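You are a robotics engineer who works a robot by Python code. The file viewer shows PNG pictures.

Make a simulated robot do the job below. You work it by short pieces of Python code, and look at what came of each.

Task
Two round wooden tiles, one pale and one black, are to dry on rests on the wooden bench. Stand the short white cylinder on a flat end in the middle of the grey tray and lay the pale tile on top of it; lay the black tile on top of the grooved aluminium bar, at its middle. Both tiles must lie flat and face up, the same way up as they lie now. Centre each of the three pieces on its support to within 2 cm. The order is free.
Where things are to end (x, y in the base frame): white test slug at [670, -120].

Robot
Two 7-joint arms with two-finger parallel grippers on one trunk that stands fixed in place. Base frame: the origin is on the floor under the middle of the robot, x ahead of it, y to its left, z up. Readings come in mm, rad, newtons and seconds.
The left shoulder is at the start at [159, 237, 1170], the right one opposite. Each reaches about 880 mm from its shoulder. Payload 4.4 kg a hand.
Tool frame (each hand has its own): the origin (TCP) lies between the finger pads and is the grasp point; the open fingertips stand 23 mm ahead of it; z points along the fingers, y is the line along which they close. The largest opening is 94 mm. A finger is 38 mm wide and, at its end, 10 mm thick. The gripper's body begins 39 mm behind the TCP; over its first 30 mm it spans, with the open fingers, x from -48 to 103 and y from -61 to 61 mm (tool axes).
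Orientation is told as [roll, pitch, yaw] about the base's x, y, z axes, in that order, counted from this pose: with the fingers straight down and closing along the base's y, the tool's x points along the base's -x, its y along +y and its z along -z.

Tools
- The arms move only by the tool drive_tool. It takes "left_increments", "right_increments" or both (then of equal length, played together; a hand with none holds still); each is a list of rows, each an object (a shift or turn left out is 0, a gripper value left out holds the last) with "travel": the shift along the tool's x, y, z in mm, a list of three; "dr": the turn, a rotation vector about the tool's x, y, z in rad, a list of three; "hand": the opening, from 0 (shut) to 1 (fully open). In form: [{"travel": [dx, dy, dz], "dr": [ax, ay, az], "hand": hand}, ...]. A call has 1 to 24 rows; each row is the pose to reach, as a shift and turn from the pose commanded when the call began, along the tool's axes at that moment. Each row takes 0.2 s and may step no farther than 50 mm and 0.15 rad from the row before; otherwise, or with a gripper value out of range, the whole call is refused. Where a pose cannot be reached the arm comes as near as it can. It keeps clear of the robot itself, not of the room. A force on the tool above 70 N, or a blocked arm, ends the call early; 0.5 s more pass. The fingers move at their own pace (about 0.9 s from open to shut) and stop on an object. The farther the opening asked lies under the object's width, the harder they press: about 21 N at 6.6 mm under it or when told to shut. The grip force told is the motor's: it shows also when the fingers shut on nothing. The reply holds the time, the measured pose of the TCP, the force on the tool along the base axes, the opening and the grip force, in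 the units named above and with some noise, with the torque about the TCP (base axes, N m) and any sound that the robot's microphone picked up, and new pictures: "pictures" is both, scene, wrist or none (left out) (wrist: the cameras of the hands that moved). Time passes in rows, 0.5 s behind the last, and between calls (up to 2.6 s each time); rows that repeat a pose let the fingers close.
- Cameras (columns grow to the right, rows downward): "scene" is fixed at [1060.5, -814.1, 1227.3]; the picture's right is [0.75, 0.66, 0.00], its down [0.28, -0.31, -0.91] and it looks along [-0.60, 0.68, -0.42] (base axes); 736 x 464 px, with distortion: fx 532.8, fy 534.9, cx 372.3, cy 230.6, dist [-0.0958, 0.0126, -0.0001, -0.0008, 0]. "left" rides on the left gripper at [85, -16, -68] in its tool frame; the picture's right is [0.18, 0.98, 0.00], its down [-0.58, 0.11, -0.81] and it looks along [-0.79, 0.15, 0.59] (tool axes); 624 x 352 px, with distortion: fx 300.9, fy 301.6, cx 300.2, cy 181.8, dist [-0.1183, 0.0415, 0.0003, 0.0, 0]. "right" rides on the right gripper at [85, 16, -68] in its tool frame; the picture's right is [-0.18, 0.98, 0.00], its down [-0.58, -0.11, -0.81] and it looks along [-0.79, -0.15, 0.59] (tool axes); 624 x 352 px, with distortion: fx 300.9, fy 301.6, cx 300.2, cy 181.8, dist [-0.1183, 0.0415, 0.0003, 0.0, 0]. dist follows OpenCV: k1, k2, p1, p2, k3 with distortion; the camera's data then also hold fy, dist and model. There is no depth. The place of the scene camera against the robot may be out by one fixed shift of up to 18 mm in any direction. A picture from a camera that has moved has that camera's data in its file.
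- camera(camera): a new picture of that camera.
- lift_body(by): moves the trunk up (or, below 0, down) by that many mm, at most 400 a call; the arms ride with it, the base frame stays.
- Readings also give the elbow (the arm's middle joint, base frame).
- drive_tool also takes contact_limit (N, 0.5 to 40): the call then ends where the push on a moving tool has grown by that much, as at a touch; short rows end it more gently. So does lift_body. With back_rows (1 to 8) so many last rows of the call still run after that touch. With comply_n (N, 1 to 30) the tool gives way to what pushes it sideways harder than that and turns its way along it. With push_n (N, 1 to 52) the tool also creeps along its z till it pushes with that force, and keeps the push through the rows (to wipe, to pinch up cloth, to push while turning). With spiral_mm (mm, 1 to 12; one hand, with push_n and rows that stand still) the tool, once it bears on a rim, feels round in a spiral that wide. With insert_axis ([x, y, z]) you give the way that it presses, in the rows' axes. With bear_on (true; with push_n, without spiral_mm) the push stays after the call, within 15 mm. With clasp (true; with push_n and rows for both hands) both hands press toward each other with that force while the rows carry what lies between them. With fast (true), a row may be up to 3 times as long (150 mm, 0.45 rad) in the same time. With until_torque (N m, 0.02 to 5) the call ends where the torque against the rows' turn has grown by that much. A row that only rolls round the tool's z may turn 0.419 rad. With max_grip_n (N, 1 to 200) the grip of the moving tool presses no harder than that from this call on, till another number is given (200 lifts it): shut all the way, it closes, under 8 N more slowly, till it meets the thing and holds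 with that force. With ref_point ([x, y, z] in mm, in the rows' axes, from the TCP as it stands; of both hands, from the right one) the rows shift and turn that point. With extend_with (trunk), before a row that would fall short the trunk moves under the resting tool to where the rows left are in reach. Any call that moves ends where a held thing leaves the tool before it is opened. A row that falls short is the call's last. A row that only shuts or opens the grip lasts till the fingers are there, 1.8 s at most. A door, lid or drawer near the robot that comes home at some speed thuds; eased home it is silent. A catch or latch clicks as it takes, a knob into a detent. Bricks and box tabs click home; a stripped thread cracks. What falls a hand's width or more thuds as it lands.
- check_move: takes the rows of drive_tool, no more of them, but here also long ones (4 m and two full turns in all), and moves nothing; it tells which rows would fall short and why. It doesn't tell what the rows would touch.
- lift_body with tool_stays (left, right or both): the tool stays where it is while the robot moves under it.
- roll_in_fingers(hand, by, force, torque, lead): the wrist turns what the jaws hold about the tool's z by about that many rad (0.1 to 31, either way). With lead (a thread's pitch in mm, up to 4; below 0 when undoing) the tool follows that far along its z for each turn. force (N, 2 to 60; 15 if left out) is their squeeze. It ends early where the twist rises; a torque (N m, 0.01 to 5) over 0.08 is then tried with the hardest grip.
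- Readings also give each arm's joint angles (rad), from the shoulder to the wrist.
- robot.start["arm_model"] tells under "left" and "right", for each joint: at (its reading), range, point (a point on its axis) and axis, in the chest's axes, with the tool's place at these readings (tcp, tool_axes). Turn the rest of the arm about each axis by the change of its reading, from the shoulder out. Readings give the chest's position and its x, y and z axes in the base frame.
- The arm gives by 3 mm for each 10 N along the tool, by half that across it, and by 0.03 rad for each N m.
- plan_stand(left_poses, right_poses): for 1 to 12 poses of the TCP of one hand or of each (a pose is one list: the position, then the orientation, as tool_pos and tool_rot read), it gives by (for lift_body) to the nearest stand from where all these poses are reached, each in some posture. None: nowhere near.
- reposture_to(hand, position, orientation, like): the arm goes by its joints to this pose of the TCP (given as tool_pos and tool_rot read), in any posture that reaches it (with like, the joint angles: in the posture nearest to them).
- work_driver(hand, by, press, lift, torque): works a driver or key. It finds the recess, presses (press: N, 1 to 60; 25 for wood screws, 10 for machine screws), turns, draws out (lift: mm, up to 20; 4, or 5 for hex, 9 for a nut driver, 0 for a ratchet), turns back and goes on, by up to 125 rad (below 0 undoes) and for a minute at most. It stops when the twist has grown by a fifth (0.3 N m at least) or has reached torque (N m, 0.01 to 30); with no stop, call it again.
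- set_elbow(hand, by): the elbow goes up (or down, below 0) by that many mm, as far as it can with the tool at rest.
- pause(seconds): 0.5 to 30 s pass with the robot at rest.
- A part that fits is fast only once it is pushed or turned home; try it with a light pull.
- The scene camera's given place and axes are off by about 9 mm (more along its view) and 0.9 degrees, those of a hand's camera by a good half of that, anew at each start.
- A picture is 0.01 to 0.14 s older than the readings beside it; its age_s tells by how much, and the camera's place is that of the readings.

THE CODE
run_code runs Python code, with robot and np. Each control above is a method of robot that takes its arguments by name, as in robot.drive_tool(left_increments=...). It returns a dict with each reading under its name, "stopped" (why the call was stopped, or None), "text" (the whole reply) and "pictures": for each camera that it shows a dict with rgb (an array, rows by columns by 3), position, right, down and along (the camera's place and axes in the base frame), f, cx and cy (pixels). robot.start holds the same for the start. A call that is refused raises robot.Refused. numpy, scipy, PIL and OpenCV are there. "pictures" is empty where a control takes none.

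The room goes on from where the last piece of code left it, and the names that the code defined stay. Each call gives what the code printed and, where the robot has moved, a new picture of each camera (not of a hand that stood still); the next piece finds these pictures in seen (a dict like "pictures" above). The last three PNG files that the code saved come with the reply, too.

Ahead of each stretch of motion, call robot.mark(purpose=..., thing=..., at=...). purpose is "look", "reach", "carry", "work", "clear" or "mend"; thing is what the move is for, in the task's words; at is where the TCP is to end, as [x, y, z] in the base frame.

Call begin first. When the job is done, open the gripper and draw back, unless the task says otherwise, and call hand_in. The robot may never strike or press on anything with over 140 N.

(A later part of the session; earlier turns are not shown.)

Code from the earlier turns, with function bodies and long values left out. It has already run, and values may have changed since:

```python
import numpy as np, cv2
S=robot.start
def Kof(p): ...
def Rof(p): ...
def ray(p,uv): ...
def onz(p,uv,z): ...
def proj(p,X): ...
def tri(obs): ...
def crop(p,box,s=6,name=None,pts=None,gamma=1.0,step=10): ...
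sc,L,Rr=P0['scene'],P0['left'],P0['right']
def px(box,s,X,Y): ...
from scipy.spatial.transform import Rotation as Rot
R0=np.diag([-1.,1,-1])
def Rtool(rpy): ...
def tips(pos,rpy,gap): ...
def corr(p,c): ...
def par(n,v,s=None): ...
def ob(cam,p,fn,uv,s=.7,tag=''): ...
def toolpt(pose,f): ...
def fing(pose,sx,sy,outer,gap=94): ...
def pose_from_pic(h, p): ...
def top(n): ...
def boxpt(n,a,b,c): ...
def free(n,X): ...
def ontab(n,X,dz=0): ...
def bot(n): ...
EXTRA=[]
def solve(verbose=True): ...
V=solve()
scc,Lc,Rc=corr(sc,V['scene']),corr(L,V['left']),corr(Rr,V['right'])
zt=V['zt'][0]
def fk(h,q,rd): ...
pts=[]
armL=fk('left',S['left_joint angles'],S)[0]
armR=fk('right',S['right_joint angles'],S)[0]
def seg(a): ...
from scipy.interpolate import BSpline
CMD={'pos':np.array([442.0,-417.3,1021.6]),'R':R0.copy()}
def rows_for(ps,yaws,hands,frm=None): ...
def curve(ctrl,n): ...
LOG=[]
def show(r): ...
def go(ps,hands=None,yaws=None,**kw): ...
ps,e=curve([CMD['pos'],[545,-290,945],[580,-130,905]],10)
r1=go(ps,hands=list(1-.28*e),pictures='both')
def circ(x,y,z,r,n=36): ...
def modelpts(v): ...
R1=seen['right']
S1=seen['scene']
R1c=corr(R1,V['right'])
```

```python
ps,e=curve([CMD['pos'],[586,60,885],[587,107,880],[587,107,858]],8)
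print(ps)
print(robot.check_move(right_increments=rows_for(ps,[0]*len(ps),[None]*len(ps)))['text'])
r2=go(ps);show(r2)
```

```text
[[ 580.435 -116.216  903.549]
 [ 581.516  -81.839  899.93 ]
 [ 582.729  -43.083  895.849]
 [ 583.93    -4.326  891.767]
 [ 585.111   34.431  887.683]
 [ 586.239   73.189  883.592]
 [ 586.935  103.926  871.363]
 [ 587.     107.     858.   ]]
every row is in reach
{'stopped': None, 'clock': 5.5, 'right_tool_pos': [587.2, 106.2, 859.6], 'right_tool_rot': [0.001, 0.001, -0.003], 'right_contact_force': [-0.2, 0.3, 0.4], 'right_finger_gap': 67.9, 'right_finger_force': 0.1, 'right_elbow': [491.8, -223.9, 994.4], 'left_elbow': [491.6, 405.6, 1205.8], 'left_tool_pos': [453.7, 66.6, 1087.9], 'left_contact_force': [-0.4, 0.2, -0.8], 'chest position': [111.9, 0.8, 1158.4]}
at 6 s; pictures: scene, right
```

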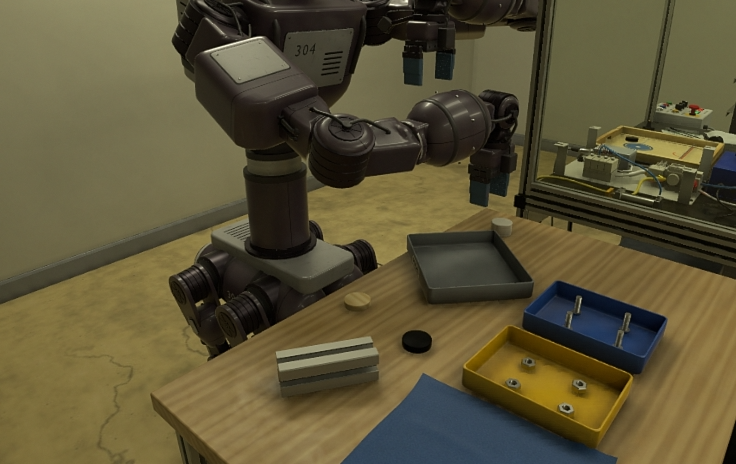

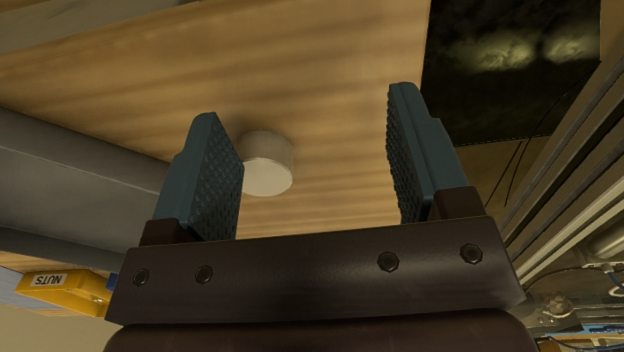

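```python
print(r2['text'])
R2=seen['right'];S2=seen['scene']
L2=robot.camera(camera='left')['pictures']['left']
R2b=robot.camera(camera='right')['pictures']['right']
R2c=corr(R2b,V['right']);L2c=corr(L2,V['left'])
print(onz(scc,(502.5,221.5),zt+24.5),onz(R2c,(265,177),zt+24.5))
print(np.abs(R2b['rgb'].astype(int)-R2['rgb'])[120:200,240:300].mean())
crop(R2b,(200,100,330,220),8,'a.png',gamma=.7)
crop(S2,(450,170,550,250),10,'b.png',gamma=.7)
crop(L2,(0,0,400,240),3,'c.png',pts=proj(L2c,modelpts(V)),gamma=.7,step=20)
```

```text
clock: 5.5
left_tool_pos: [453.7, 66.6, 1087.9]
left_tool_rot: [-0.001, 0.0, -0.001]
left_contact_force: [-0.4, 0.2, -0.8]
left_ft_torque: [0.01, 0.01, 0.02]
left_finger_gap: 94.1
left_finger_force: 0.0
left_joint angles: [1.778, 0.949, -1.044, 2.311, 1.777, -1.686, 1.772]
left_elbow: [491.6, 405.6, 1205.8]
right_tool_pos: [587.2, 106.2, 859.6]
right_tool_rot: [0.001, 0.001, -0.003]
right_contact_force: [-0.2, 0.3, 0.4]
right_ft_torque: [0.0, -0.02, 0.01]
right_finger_gap: 67.9
right_finger_force: 0.1
right_joint angles: [1.398, 0.295, -1.066, 1.501, 1.068, -1.7, 1.372]
right_elbow: [491.8, -223.9, 994.4]
right joints allow a turn about the tool's z of: [1.92, -4.363]
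trunk travel left (down, up): [-166.0, 222.0]
chest position: [111.9, 0.8, 1158.4]
chest axes: [[0.949, 0.0001, -0.3153], [-0.0001, 1.0, -0.0001], [0.3153, 0.0001, 0.949]]
[644.858  65.344 815.737] [643.654  69.227 815.737]
18.424097222222223
at 6 s; pictures: a.png, b.png, c.png
```

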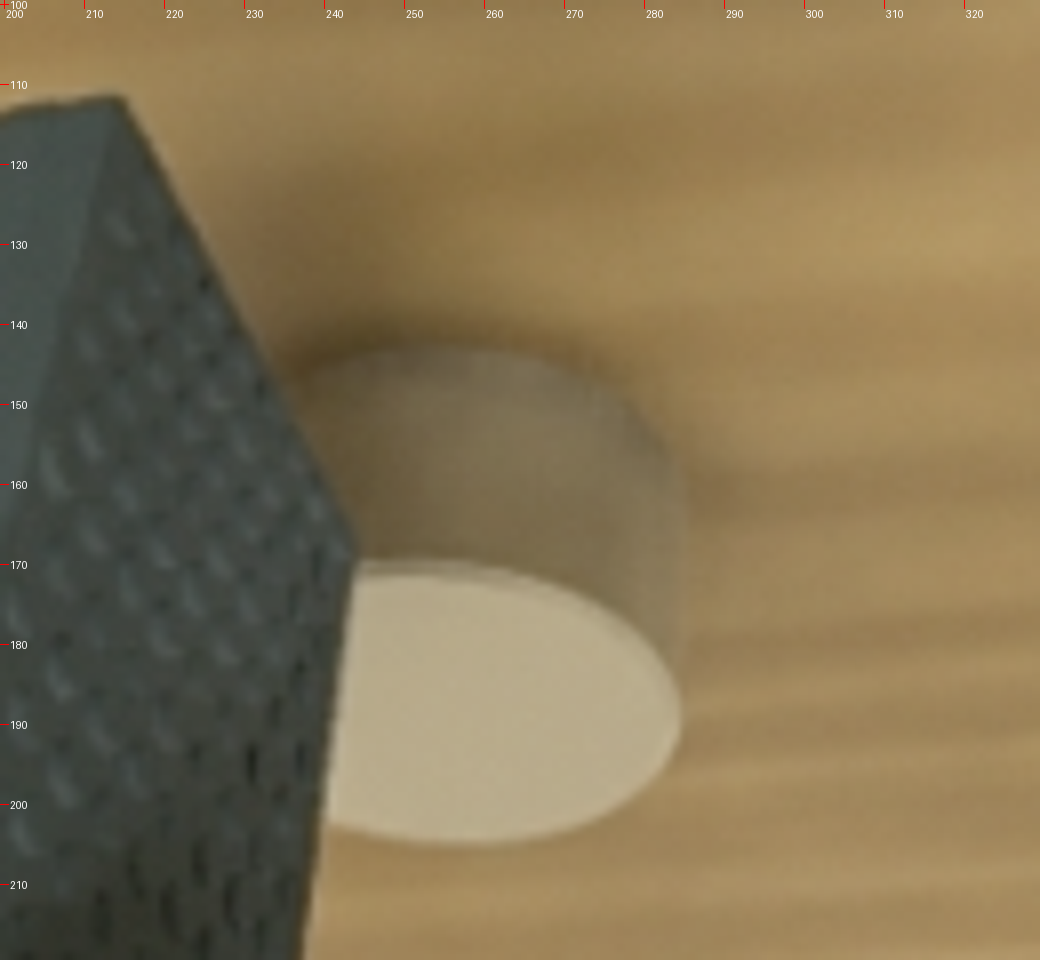

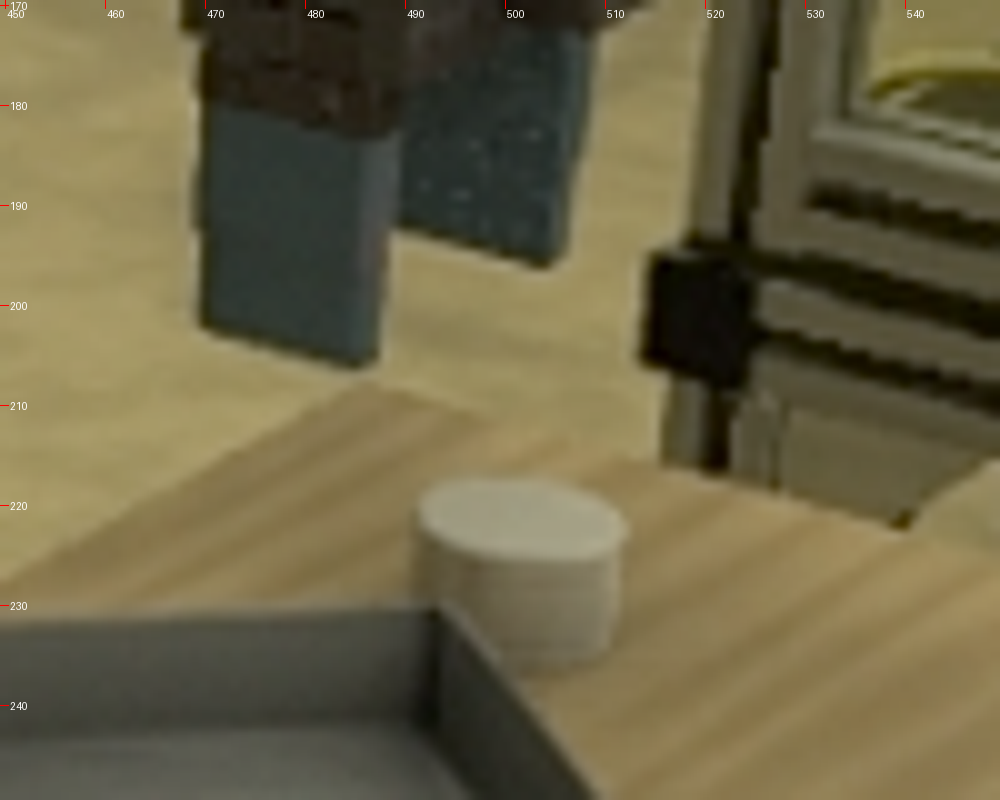

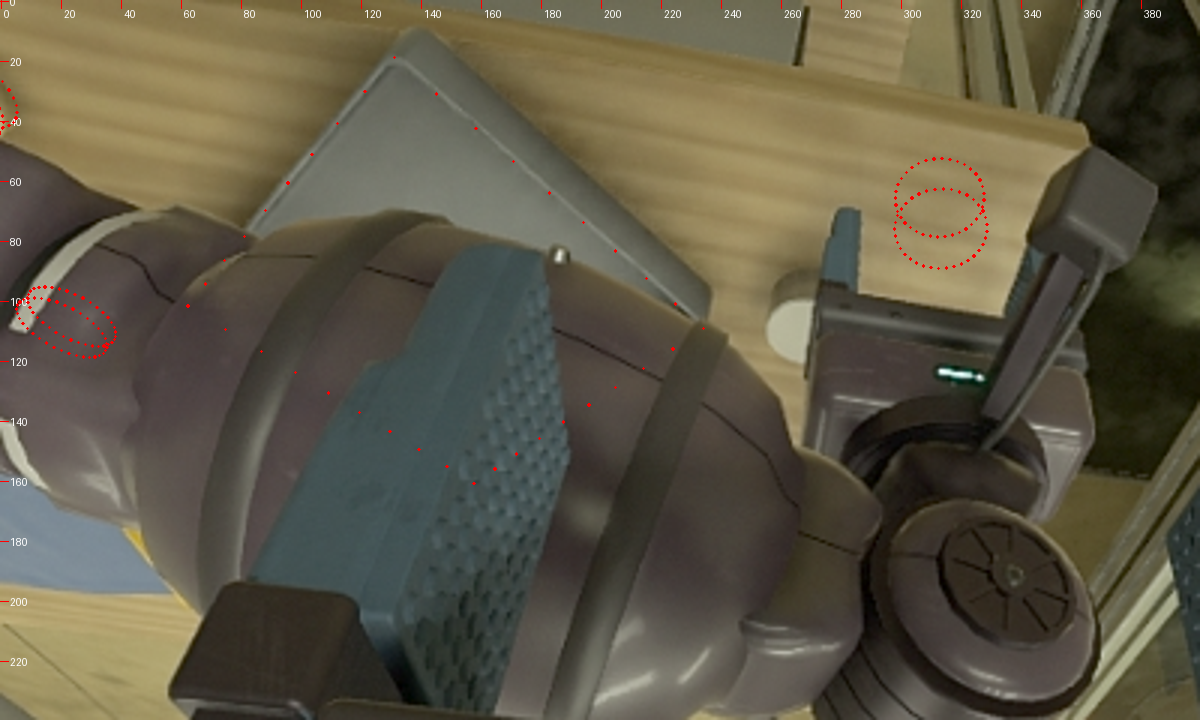

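```python
def pic(c): return robot.camera(camera=c)['pictures'][c]
R3=pic('right');S3=pic('scene');L3=pic('left');R3b=pic('right')
print(np.abs(R2b['rgb'].astype(int)-R3['rgb'])[120:210,240:300].mean(),np.abs(R3b['rgb'].astype(int)-R3['rgb'])[120:210,240:300].mean())
crop(R3b,(200,100,330,220),8,'a.png',gamma=.7)
crop(S3,(450,170,550,250),10,'b.png',gamma=.7)
crop(S3,(250,180,680,464),3,'c.png',pts=proj(scc,modelpts(V)),gamma=.7,step=20)
print(pose_from_pic('right',R3b))
```

```text
2.2769753086419753 4.988024691358024
(array([588.271, 105.501, 860.01 ]), array([[-1.   ,  0.005, -0.001],
       [ 0.005,  1.   ,  0.001],
       [ 0.001,  0.001, -1.   ]]))
at 6 s; pictures: a.png, b.png, c.png
```

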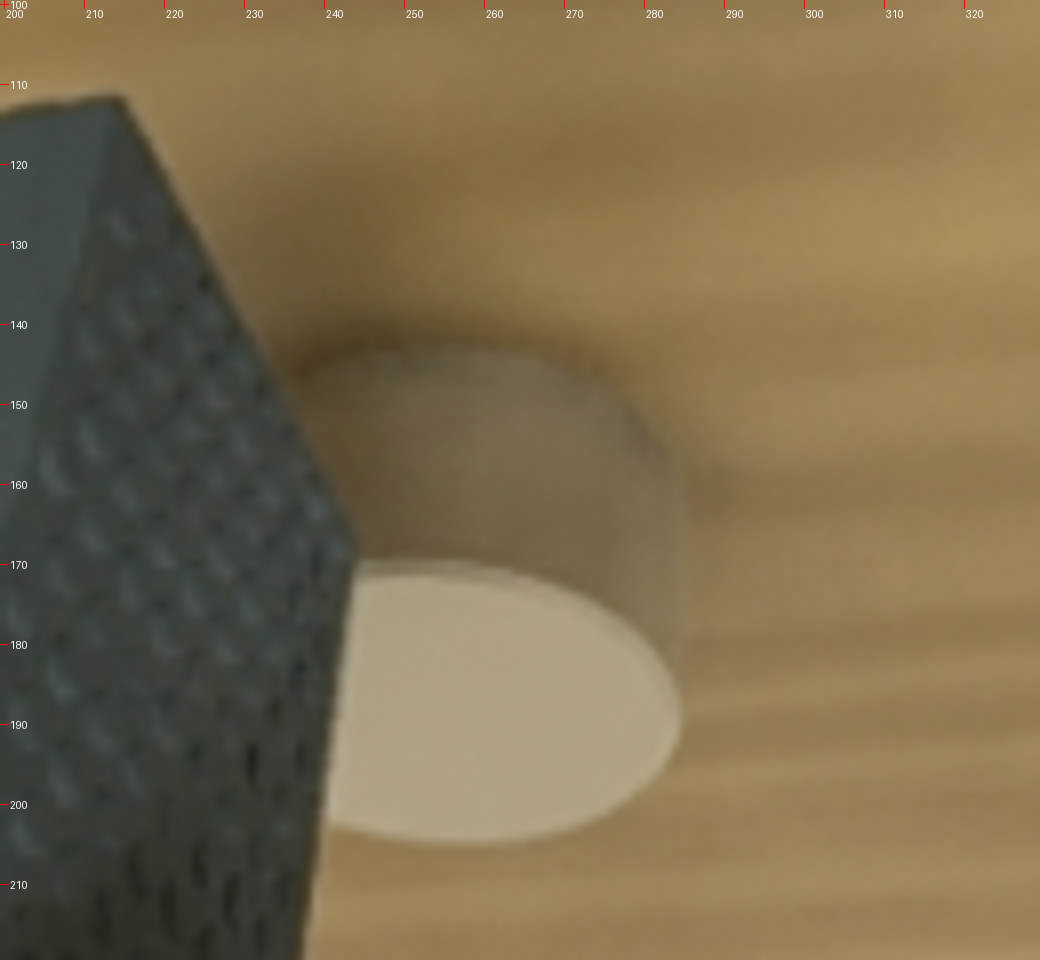

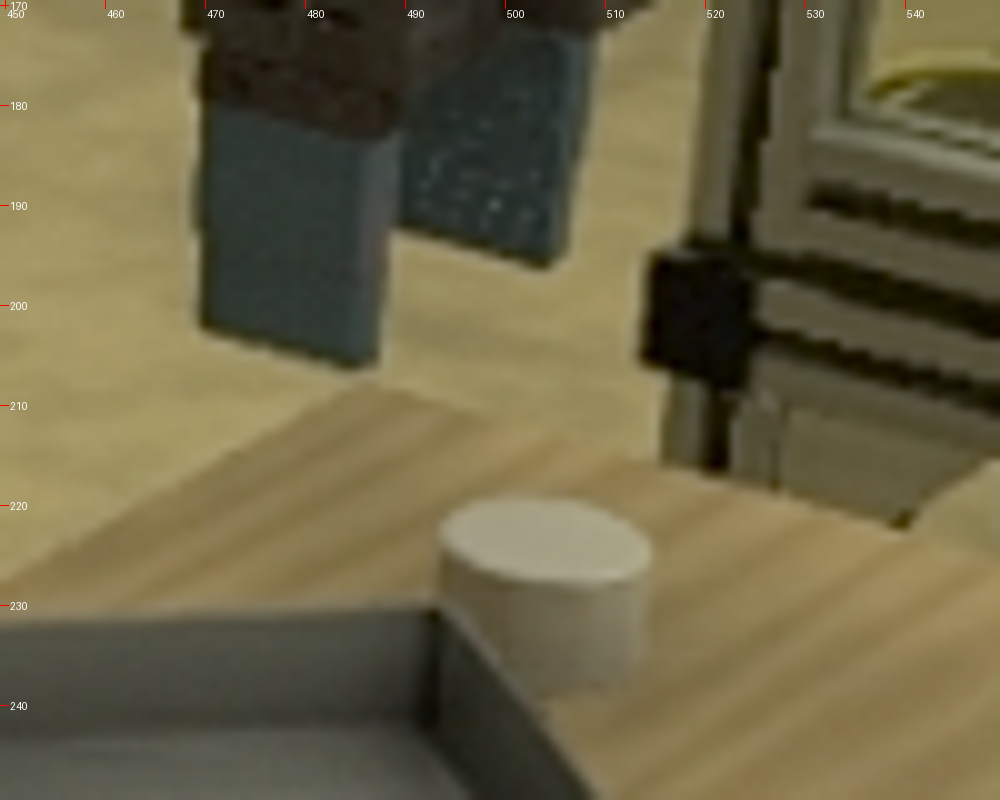

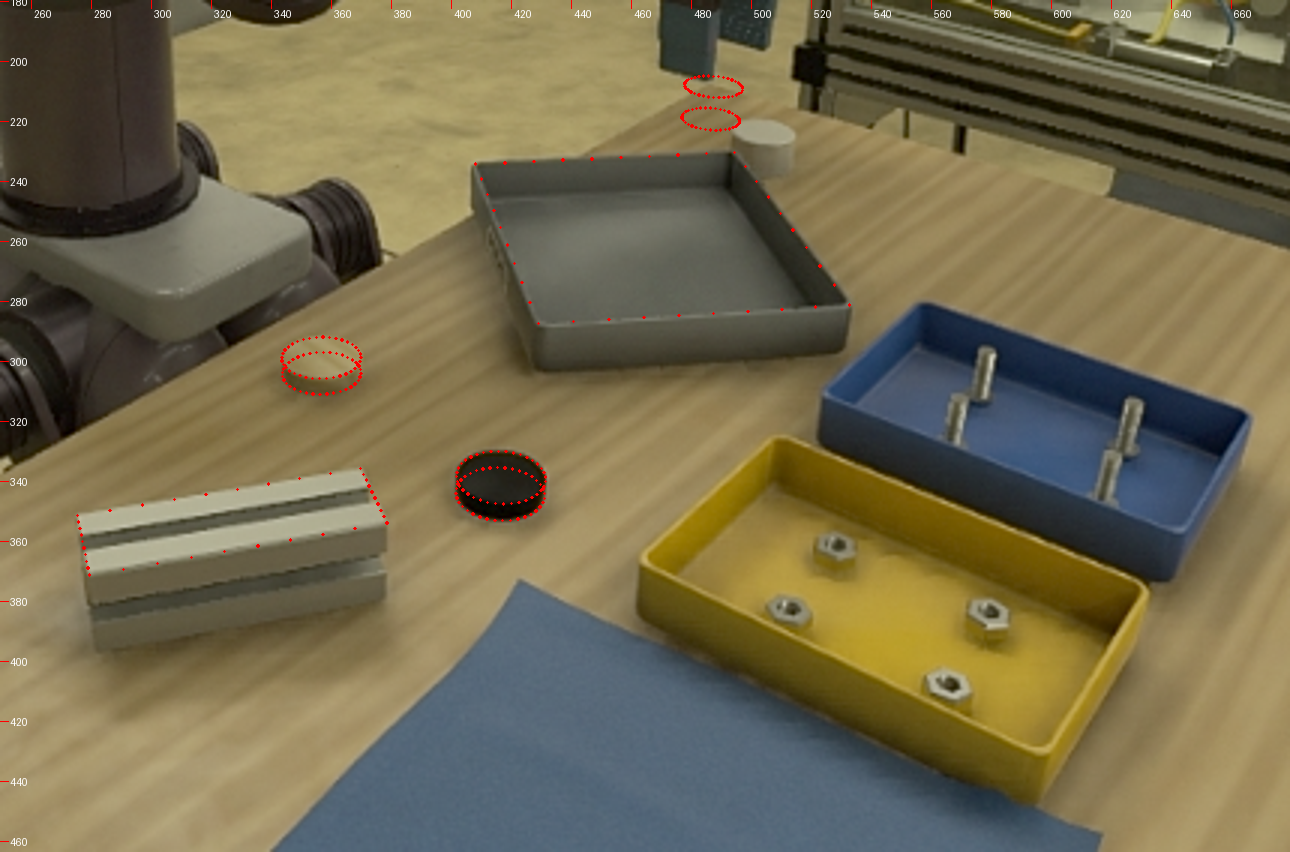

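```python
def rim(cam,p,cfn,rname,uvs,s=.7):
    uvs=np.array(uvs,float)
    n=cv2.undistortPointsIter(uvs[:,None],Kof(p),np.array(p['dist'],float),None,None,(3,100,1e-9))[:,0]
    def f(v):
        q=corr(p,v[cam]);c=cfn(v);R=Rof(q);o=q['position']
        def g(n):
            d=np.c_[n,np.ones(len(n))]@R;X=o+d*((c[2]-o[2])/d[:,2])[:,None]
            return np.linalg.norm(X[:,:2]-c[:2],axis=1)-v[rname][0]
        e=.1/p['f'];g0=g(n);gr=np.hypot(g(n+[e,0])-g0,g(n+[0,e])-g0)*10
        return g0/gr/s
    EXTRA.append(f)
par('cyl_r',20,1);par('pale_r',20,1);par('black_r',20,1);par('cyl2',[653,60])
c2t=lambda v:np.r_[v['cyl2'],v['zt'][0]+v['cyl'][2]];c2b=lambda v:np.r_[v['cyl2'],v['zt'][0]]
rim('right',R3b,c2t,'cyl_r',[px((200,100),8,*q) for q in [(370,564),(480,567),(600,608),(665,665),(682,720),(645,788),(560,832),(465,845),(340,824)]],1.3)
rim('right',R3b,c2b,'cyl_r',[px((200,100),8,*q) for q in [(320,372),(430,344),(540,358),(630,407),(688,510)]],1.5)
ob('scene',S3,c2t,px((450,170),10,546,539),.5,'cyl2')
p2=(np.array(r2['right_tool_pos']),Rtool(r2['right_tool_rot']));p1=(np.array(r1['right_tool_pos']),Rtool(r1['right_tool_rot']))
for a,q in [((1,-1,1),(199,326)),((-1,-1,0),(378,361)),((-1,1,1),(565,263))]: ob('scene',S3,fing(p2,*a,gap=67.7),px((450,170),10,*q),.8,'f2')
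for a,q in [((1,-1,1),(185,720)),((-1,-1,0),(475,778)),((1,1,0),(575,543)),((-1,1,1),(850,592))]: ob('scene',S1,fing(p1,*a,gap=67.7),px((380,165),14,*q),.8,'f1')
rim('right',R1,top('pale'),'pale_r',[px((0,70),7,*q) for q in [(407,260),(440,207),(510,195),(620,216),(730,291),(787,390),(750,452),(680,464),(560,433),(450,347)]],1.3)
rim('right',R1,bot('pale'),'pale_r',[px((0,70),7,*q) for q in [(480,150),(560,142),(670,174),(770,252),(814,340)]],1.5)
for a,q in [((1,1,1),(546,1075)),((1,-1,1),(592,1183)),((1,1,0),(645,872))]: ob('right',R1,boxpt('bar',*a),px((0,70),7,*q),1,'bar1')
ob('right',R1,lambda v:np.r_[v['cloth'],v['zt'][0]+1.5],px((0,70),7,1012,1057),1.5,'cloth1')
ob('right',R1,boxpt('tray',1,1,1),px((220,0),4,1184,497),2,'tray1')
f=ontab('tc2',[552,167]);ob('scene',S3,f,px((450,170),10,358,381),.7,'tc2');ob('left',L,f,(363.9,51),.7,'tc2')
V=solve()
```

```text
scene [  5.636   7.371 -17.233  -0.006  -0.013  -0.006] +- [2.247 2.201 1.706 0.002 0.002 0.002]
left [-0.37  -3.458 -1.982 -0.001 -0.002  0.01 ] +- [0.298 0.553 0.695 0.002 0.002 0.002]
right [-2.618 -0.199 -6.597  0.002  0.003 -0.007] +- [0.294 0.573 0.72  0.003 0.002 0.002]
fing [18.312 22.541 47.483 56.593] +- [0.228 0.594 0.276 0.567]
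bolt [ 26.98  -48.112  21.326  38.868] +- [0.867 0.662 0.322 0.572]
body [ 26.151 -39.127  46.759] +- [1.076 0.689 0.808]
zt [792.075] +- [0.887]
cyl [587.805 107.351  24.074] +- [0.889 0.783 0.624]
pale [ 604.954 -314.014    8.761] +- [0.715 0.707 0.636]
black [ 734.592 -336.951    9.009] +- [1.012 1.022 0.791]
bar [ 693.298 -464.81     0.992  119.392   38.872   38.318] +- [0.941 0.75  0.006 0.548 0.879 0.553]
tray [ 672.779 -117.301    0.818  163.727  192.833   28.505] +- [0.889 0.985 0.005 1.223 1.893 0.863]
cloth [ 777.04  -380.413] +- [1.21  1.129]
tc [ 552.063 -627.292] +- [1.994 1.422]
nut1 [ 877.91  -336.506  803.374] +- [1.345 1.555 1.511]
nut2 [ 874.144 -287.316  803.615] +- [1.3   1.566 1.484]
cyl_r [20.177] +- [0.494]
pale_r [20.078] +- [0.319]
black_r [20.] +- [1.]
cyl2 [654.533  58.455] +- [0.802 0.757]
tc2 [552.229 167.001] +- [1.121 1.08 ]
right pale [409.  100.5] [1.303 0.679]
right bar [333.929 194.071] [-0.271 -1.155]
scene tc [151. 394.] [-0.745 -2.048]
right tc [157.5 101.5] [0.168 1.635]
scene cyl2 [504.1 223.4] [0.676 0.406]
cost 24.985564870346106 237 68
at 6 s; pictures: none, as the robot has not moved
```

```python
zt=V['zt'][0];YAW=-0.75
cx_,cy_=V['cyl2']
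robot.mark(purpose='reach',thing='short white cylinder',at=[float(cx_),float(cy_),820])
e=np.array([.07,.22,.41,.60,.78,.92,.99,1,1,1,1]);zs=[858,858,858,857,856,854,849,840,830,823,820]
ps=np.c_[CMD['pos'][:2]+e[:,None]*(V['cyl2']-CMD['pos'][:2]),zs]
chk=robot.check_move(right_increments=rows_for(ps,e*YAW,[None]*len(ps)))['text'];print(chk)
if chk.startswith('every row'):
    r3=go(ps,hands=list(.72-.05*e),yaws=e*YAW);show(r3)
```

```text
every row is in reach
{'stopped': None, 'clock': 8.8, 'right_tool_pos': [654.4, 55.5, 819.4], 'right_tool_rot': [-0.002, 0.001, -0.746], 'right_contact_force': [-0.2, 0.4, -0.8], 'right_finger_gap': 65.1, 'right_finger_force': 0.1, 'right_elbow': [479.1, -242.9, 971.3], 'left_elbow': [491.6, 405.6, 1205.8], 'left_tool_pos': [453.9, 66.3, 1087.6], 'left_contact_force': [-0.1, 0.0, 0.3], 'chest position': [111.9, 0.7, 1158.5]}
at 9 s; pictures: scene, right
```

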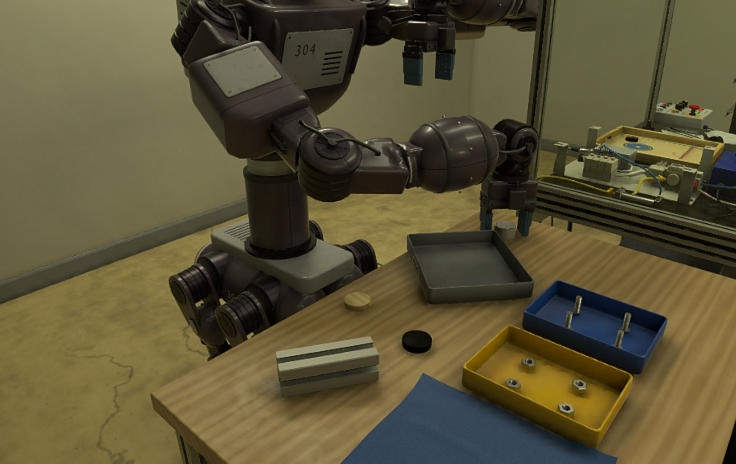

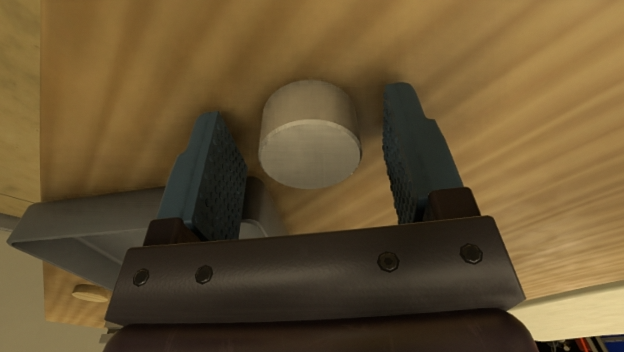

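```python
R4=pic('right');S4=pic('scene')
print(pose_from_pic('right',R4),pose_from_pic('right',seen['right']))
R4c=corr(R4,V['right'])
m=np.vstack([circ(*V['cyl2'],zt,20.1),circ(*V['cyl2'],zt+24.1,20.1)])
crop(R4,(180,60,450,220),5,'a.png',pts=proj(R4c,m),gamma=.7)
crop(S4,(460,190,550,250),12,'b.png',pts=proj(corr(S4,V['scene']),tips(r3['right_tool_pos'],r3['right_tool_rot'],65)),gamma=.7)
```

```text
(array([654.728,  58.025, 819.606]), array([[-0.734,  0.679,  0.   ],
       [ 0.679,  0.734,  0.   ],
       [-0.   ,  0.   , -1.   ]])) (array([654.728,  58.025, 819.606]), array([[-0.734,  0.679,  0.   ],
       [ 0.679,  0.734,  0.   ],
       [-0.   ,  0.   , -1.   ]]))
at 9 s; pictures: a.png, b.png
```

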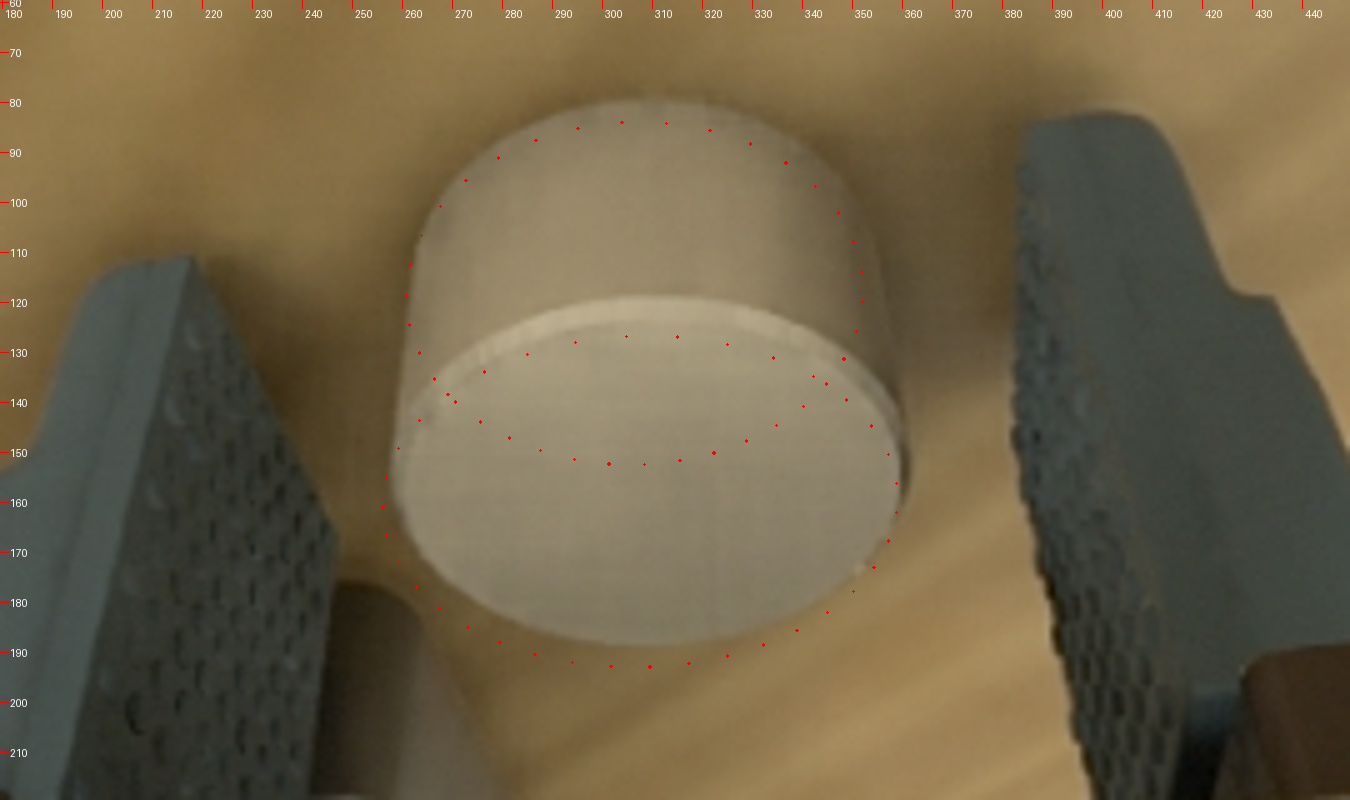

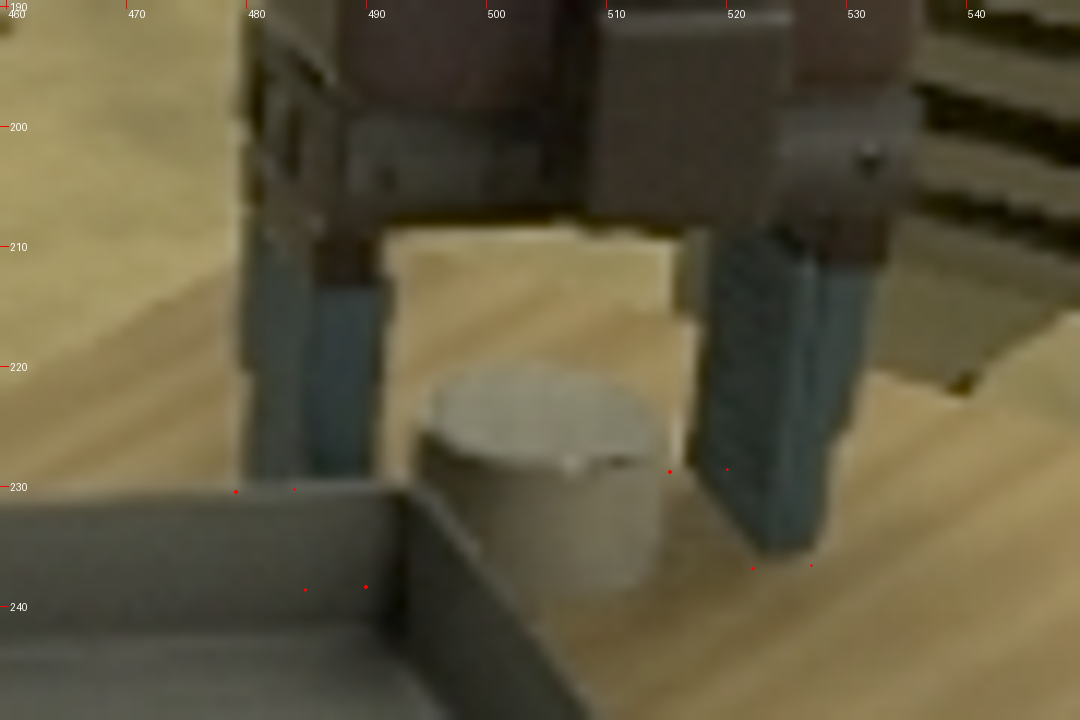

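```python
def gy(ps,hands=None,**kw): return go(ps,hands=hands,yaws=[YAW]*len(ps),**kw)
r4=gy([CMD['pos']],hands=0.0);show(r4)
if 35<r4['right_finger_gap']<43:
    TRAY=np.array([672.3,-119.0])
    robot.mark(purpose='carry',thing='short white cylinder',at=[*map(float,TRAY),823])
    p=CMD['pos']
    ps,e=curve([p,[p[0],p[1],862],[p[0]+2,p[1]-22,880],[TRAY[0]-2,TRAY[1]+25,872],[*TRAY,855],[*TRAY,831]],11)
    print(ps)
    r5=gy(ps);show(r5)
```

```text
{'stopped': None, 'clock': 10.1, 'right_tool_pos': [655.1, 57.6, 820.1], 'right_tool_rot': [-0.002, -0.001, -0.752], 'right_contact_force': [0.5, 0.1, -0.2], 'right_finger_gap': 39.7, 'right_finger_force': 20.4, 'right_elbow': [477.6, -242.2, 968.1], 'left_elbow': [491.6, 405.6, 1205.8], 'left_tool_pos': [453.9, 66.3, 1087.7], 'left_contact_force': [0.2, 0.7, -0.2], 'chest position': [112.0, 0.7, 1158.5]}
[[ 654.541   58.367  827.261]
 [ 654.676   56.889  846.994]
 [ 655.577   46.984  871.361]
 [ 658.286   20.18   876.908]
 [ 661.171   -7.443  877.007]
 [ 664.077  -35.035  875.597]
 [ 666.955  -62.566  873.259]
 [ 669.741  -89.896  869.203]
 [ 671.812 -112.896  856.973]
 [ 672.275 -118.683  838.252]
 [ 672.3   -119.     831.   ]]
{'stopped': None, 'clock': 12.8, 'right_tool_pos': [672.5, -119.3, 832.4], 'right_tool_rot': [-0.002, -0.001, -0.752], 'right_contact_force': [-0.1, 0.8, 0.2], 'right_finger_gap': 39.7, 'right_finger_force': 21.7, 'right_elbow': [449.0, -386.2, 973.1], 'left_elbow': [493.6, 407.4, 1204.5], 'left_tool_pos': [453.8, 66.2, 1087.8], 'left_contact_force': [0.3, 0.9, 0.1], 'chest position': [111.9, 0.7, 1158.5]}
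at 13 s; pictures: scene, right
```

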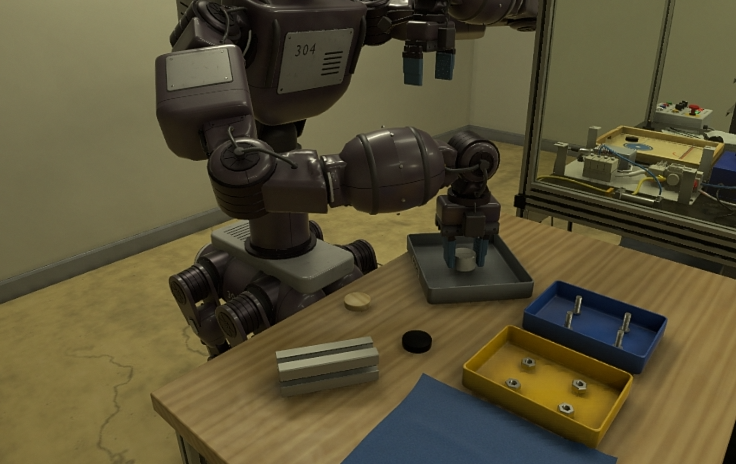

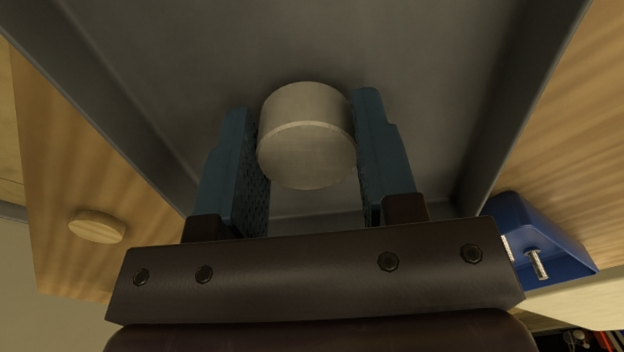

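```python
R5=seen['right'];S5=seen['scene']
r6=gy([[*TRAY,z] for z in (828,826,824.5,823,821.5,820,818.5)],contact_limit=3);show(r6)
scc=corr(sc,V['scene'])
crop(R5,(0,0,624,300),2,'a.png',pts=proj(corr(R5,V['right']),modelpts(V)[72:]),gamma=.7,step=40)
```

```text
{'stopped': "stopped in row 6 (right hand): the force on the tool changed by as much as was asked; the commanded pose now lies on the row's line, as far along as the tool got", 'clock': 14.5, 'right_tool_pos': [674.3, -119.1, 824.7], 'right_tool_rot': [-0.002, -0.001, -0.752], 'right_contact_force': [-0.3, -0.2, 0.6], 'right_finger_gap': 39.7, 'right_finger_force': 21.1, 'right_elbow': [448.4, -383.8, 971.7], 'left_elbow': [493.6, 407.4, 1204.5], 'left_tool_pos': [453.8, 66.2, 1087.6], 'left_contact_force': [0.6, -0.2, -0.9], 'chest position': [112.0, 0.7, 1158.3]}
at 15 s; pictures: scene, right, a.png
```

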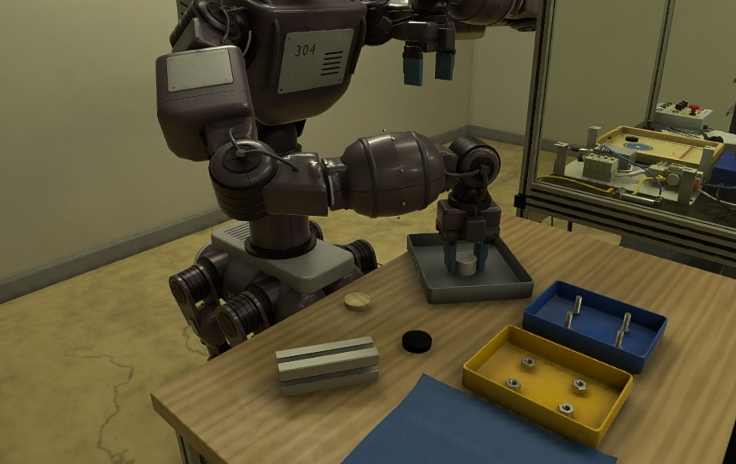

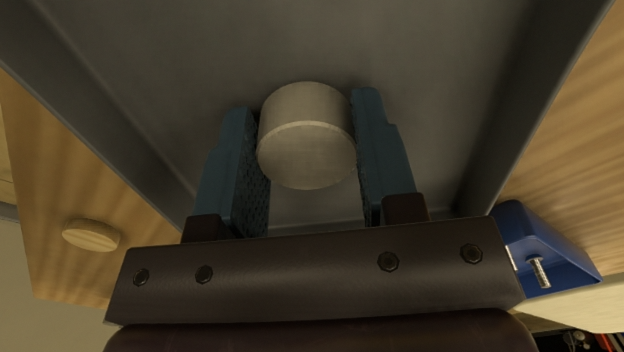

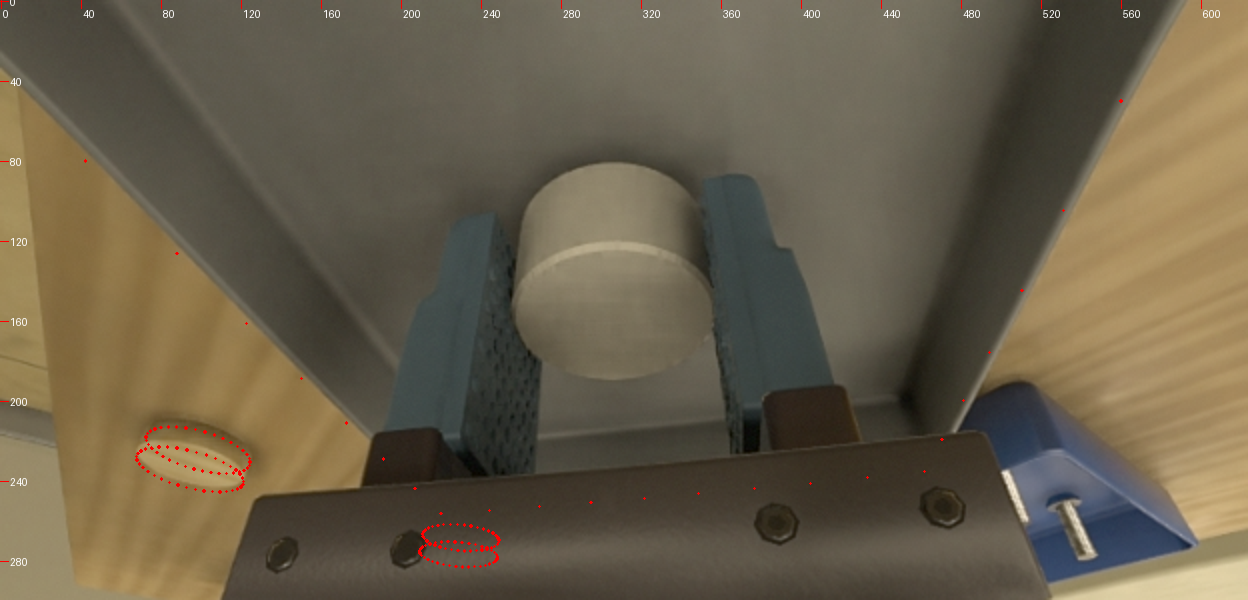

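```python
R6=seen['right'];S6=seen['scene']
print(pose_from_pic('right',R6)[0],pose_from_pic('right',R5)[0])
CMD['pos']=np.array([672.8,-119.2,824.0])
robot.mark(purpose='clear',thing='short white cylinder',at=[672,-121,862])
r7=gy([CMD['pos']],hands=.68);show(r7)
PALE=V['pale'][:2].copy();p=CMD['pos']
ps,e=curve([p,[p[0],p[1],862],[p[0]-8,p[1]-24,880],[PALE[0]+10,PALE[1]+30,872],[*PALE,860],[*PALE,843]],11)
print(ps)
robot.mark(purpose='reach',thing='pale tile',at=[*map(float,PALE),817])
r8=gy(ps);show(r8)
```

```text
[ 672.888 -119.901  824.508] [ 671.2   -118.815  830.657]
{'stopped': None, 'clock': 15.5, 'right_tool_pos': [674.3, -119.1, 824.7], 'right_tool_rot': [-0.002, -0.001, -0.752], 'right_contact_force': [0.1, 0.5, -0.3], 'right_finger_gap': 63.5, 'right_finger_force': 0.1, 'right_elbow': [448.4, -383.8, 971.7], 'left_elbow': [493.8, 410.1, 1203.3], 'left_tool_pos': [453.9, 66.3, 1087.7], 'left_contact_force': [-0.5, 1.2, -0.1], 'chest position': [112.0, 0.7, 1158.4]}
[[ 672.756 -119.331  831.634]
 [ 671.993 -121.621  852.285]
 [ 666.865 -136.881  873.657]
 [ 657.318 -164.209  877.048]
 [ 647.605 -191.756  876.972]
 [ 637.873 -219.27   875.67 ]
 [ 628.164 -246.756  873.762]
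 [ 618.524 -274.193  871.008]
 [ 609.505 -300.363  865.425]
 [ 605.245 -313.142  850.558]
 [ 604.954 -314.014  843.   ]]
{'stopped': None, 'clock': 18.1, 'right_tool_pos': [604.0, -315.2, 842.0], 'right_tool_rot': [-0.002, -0.001, -0.752], 'right_contact_force': [0.5, -0.5, -0.1], 'right_finger_gap': 63.5, 'right_finger_force': 0.0, 'right_elbow': [339.7, -533.1, 1013.7], 'left_elbow': [490.1, 407.7, 1204.2], 'left_tool_pos': [453.8, 66.1, 1087.7], 'left_contact_force': [-0.4, 0.7, -0.1], 'chest position': [111.5, 0.6, 1159.0]}
at 18 s; pictures: scene, right
```

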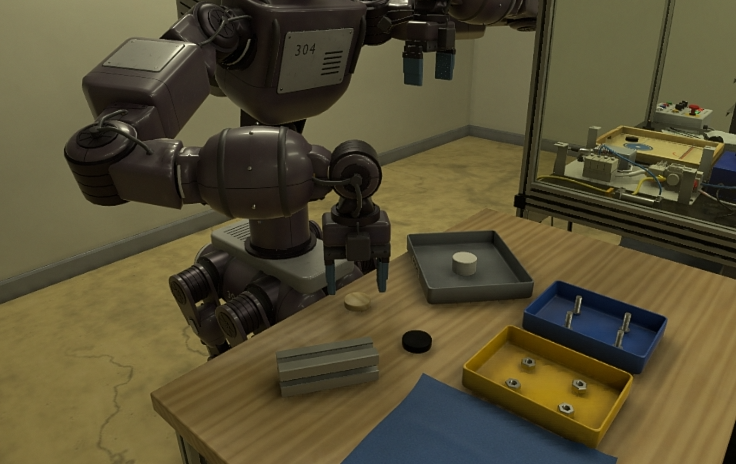

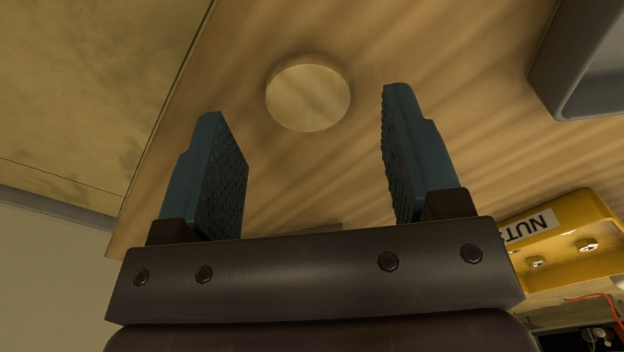

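```python
R8=pic('right');S8=pic('scene')
print(pose_from_pic('right',R8))
crop(R8,(240,35,380,150),8,'a.png',pts=proj(corr(R8,V['right']),modelpts(V)[72:]),gamma=.7)
crop(S8,(315,260,405,325),13,'b.png',pts=proj(scc,tips(r8['right_tool_pos'],r8['right_tool_rot'],63.7)),gamma=.7)
crop(S8,(400,220,540,310),9,'c.png',gamma=.7)
```

```text
(array([ 605.63 , -315.937,  842.15 ]), array([[-0.73 ,  0.684, -0.004],
       [ 0.684,  0.73 ,  0.001],
       [ 0.003, -0.002, -1.   ]]))
at 18 s; pictures: a.png, b.png, c.png
```

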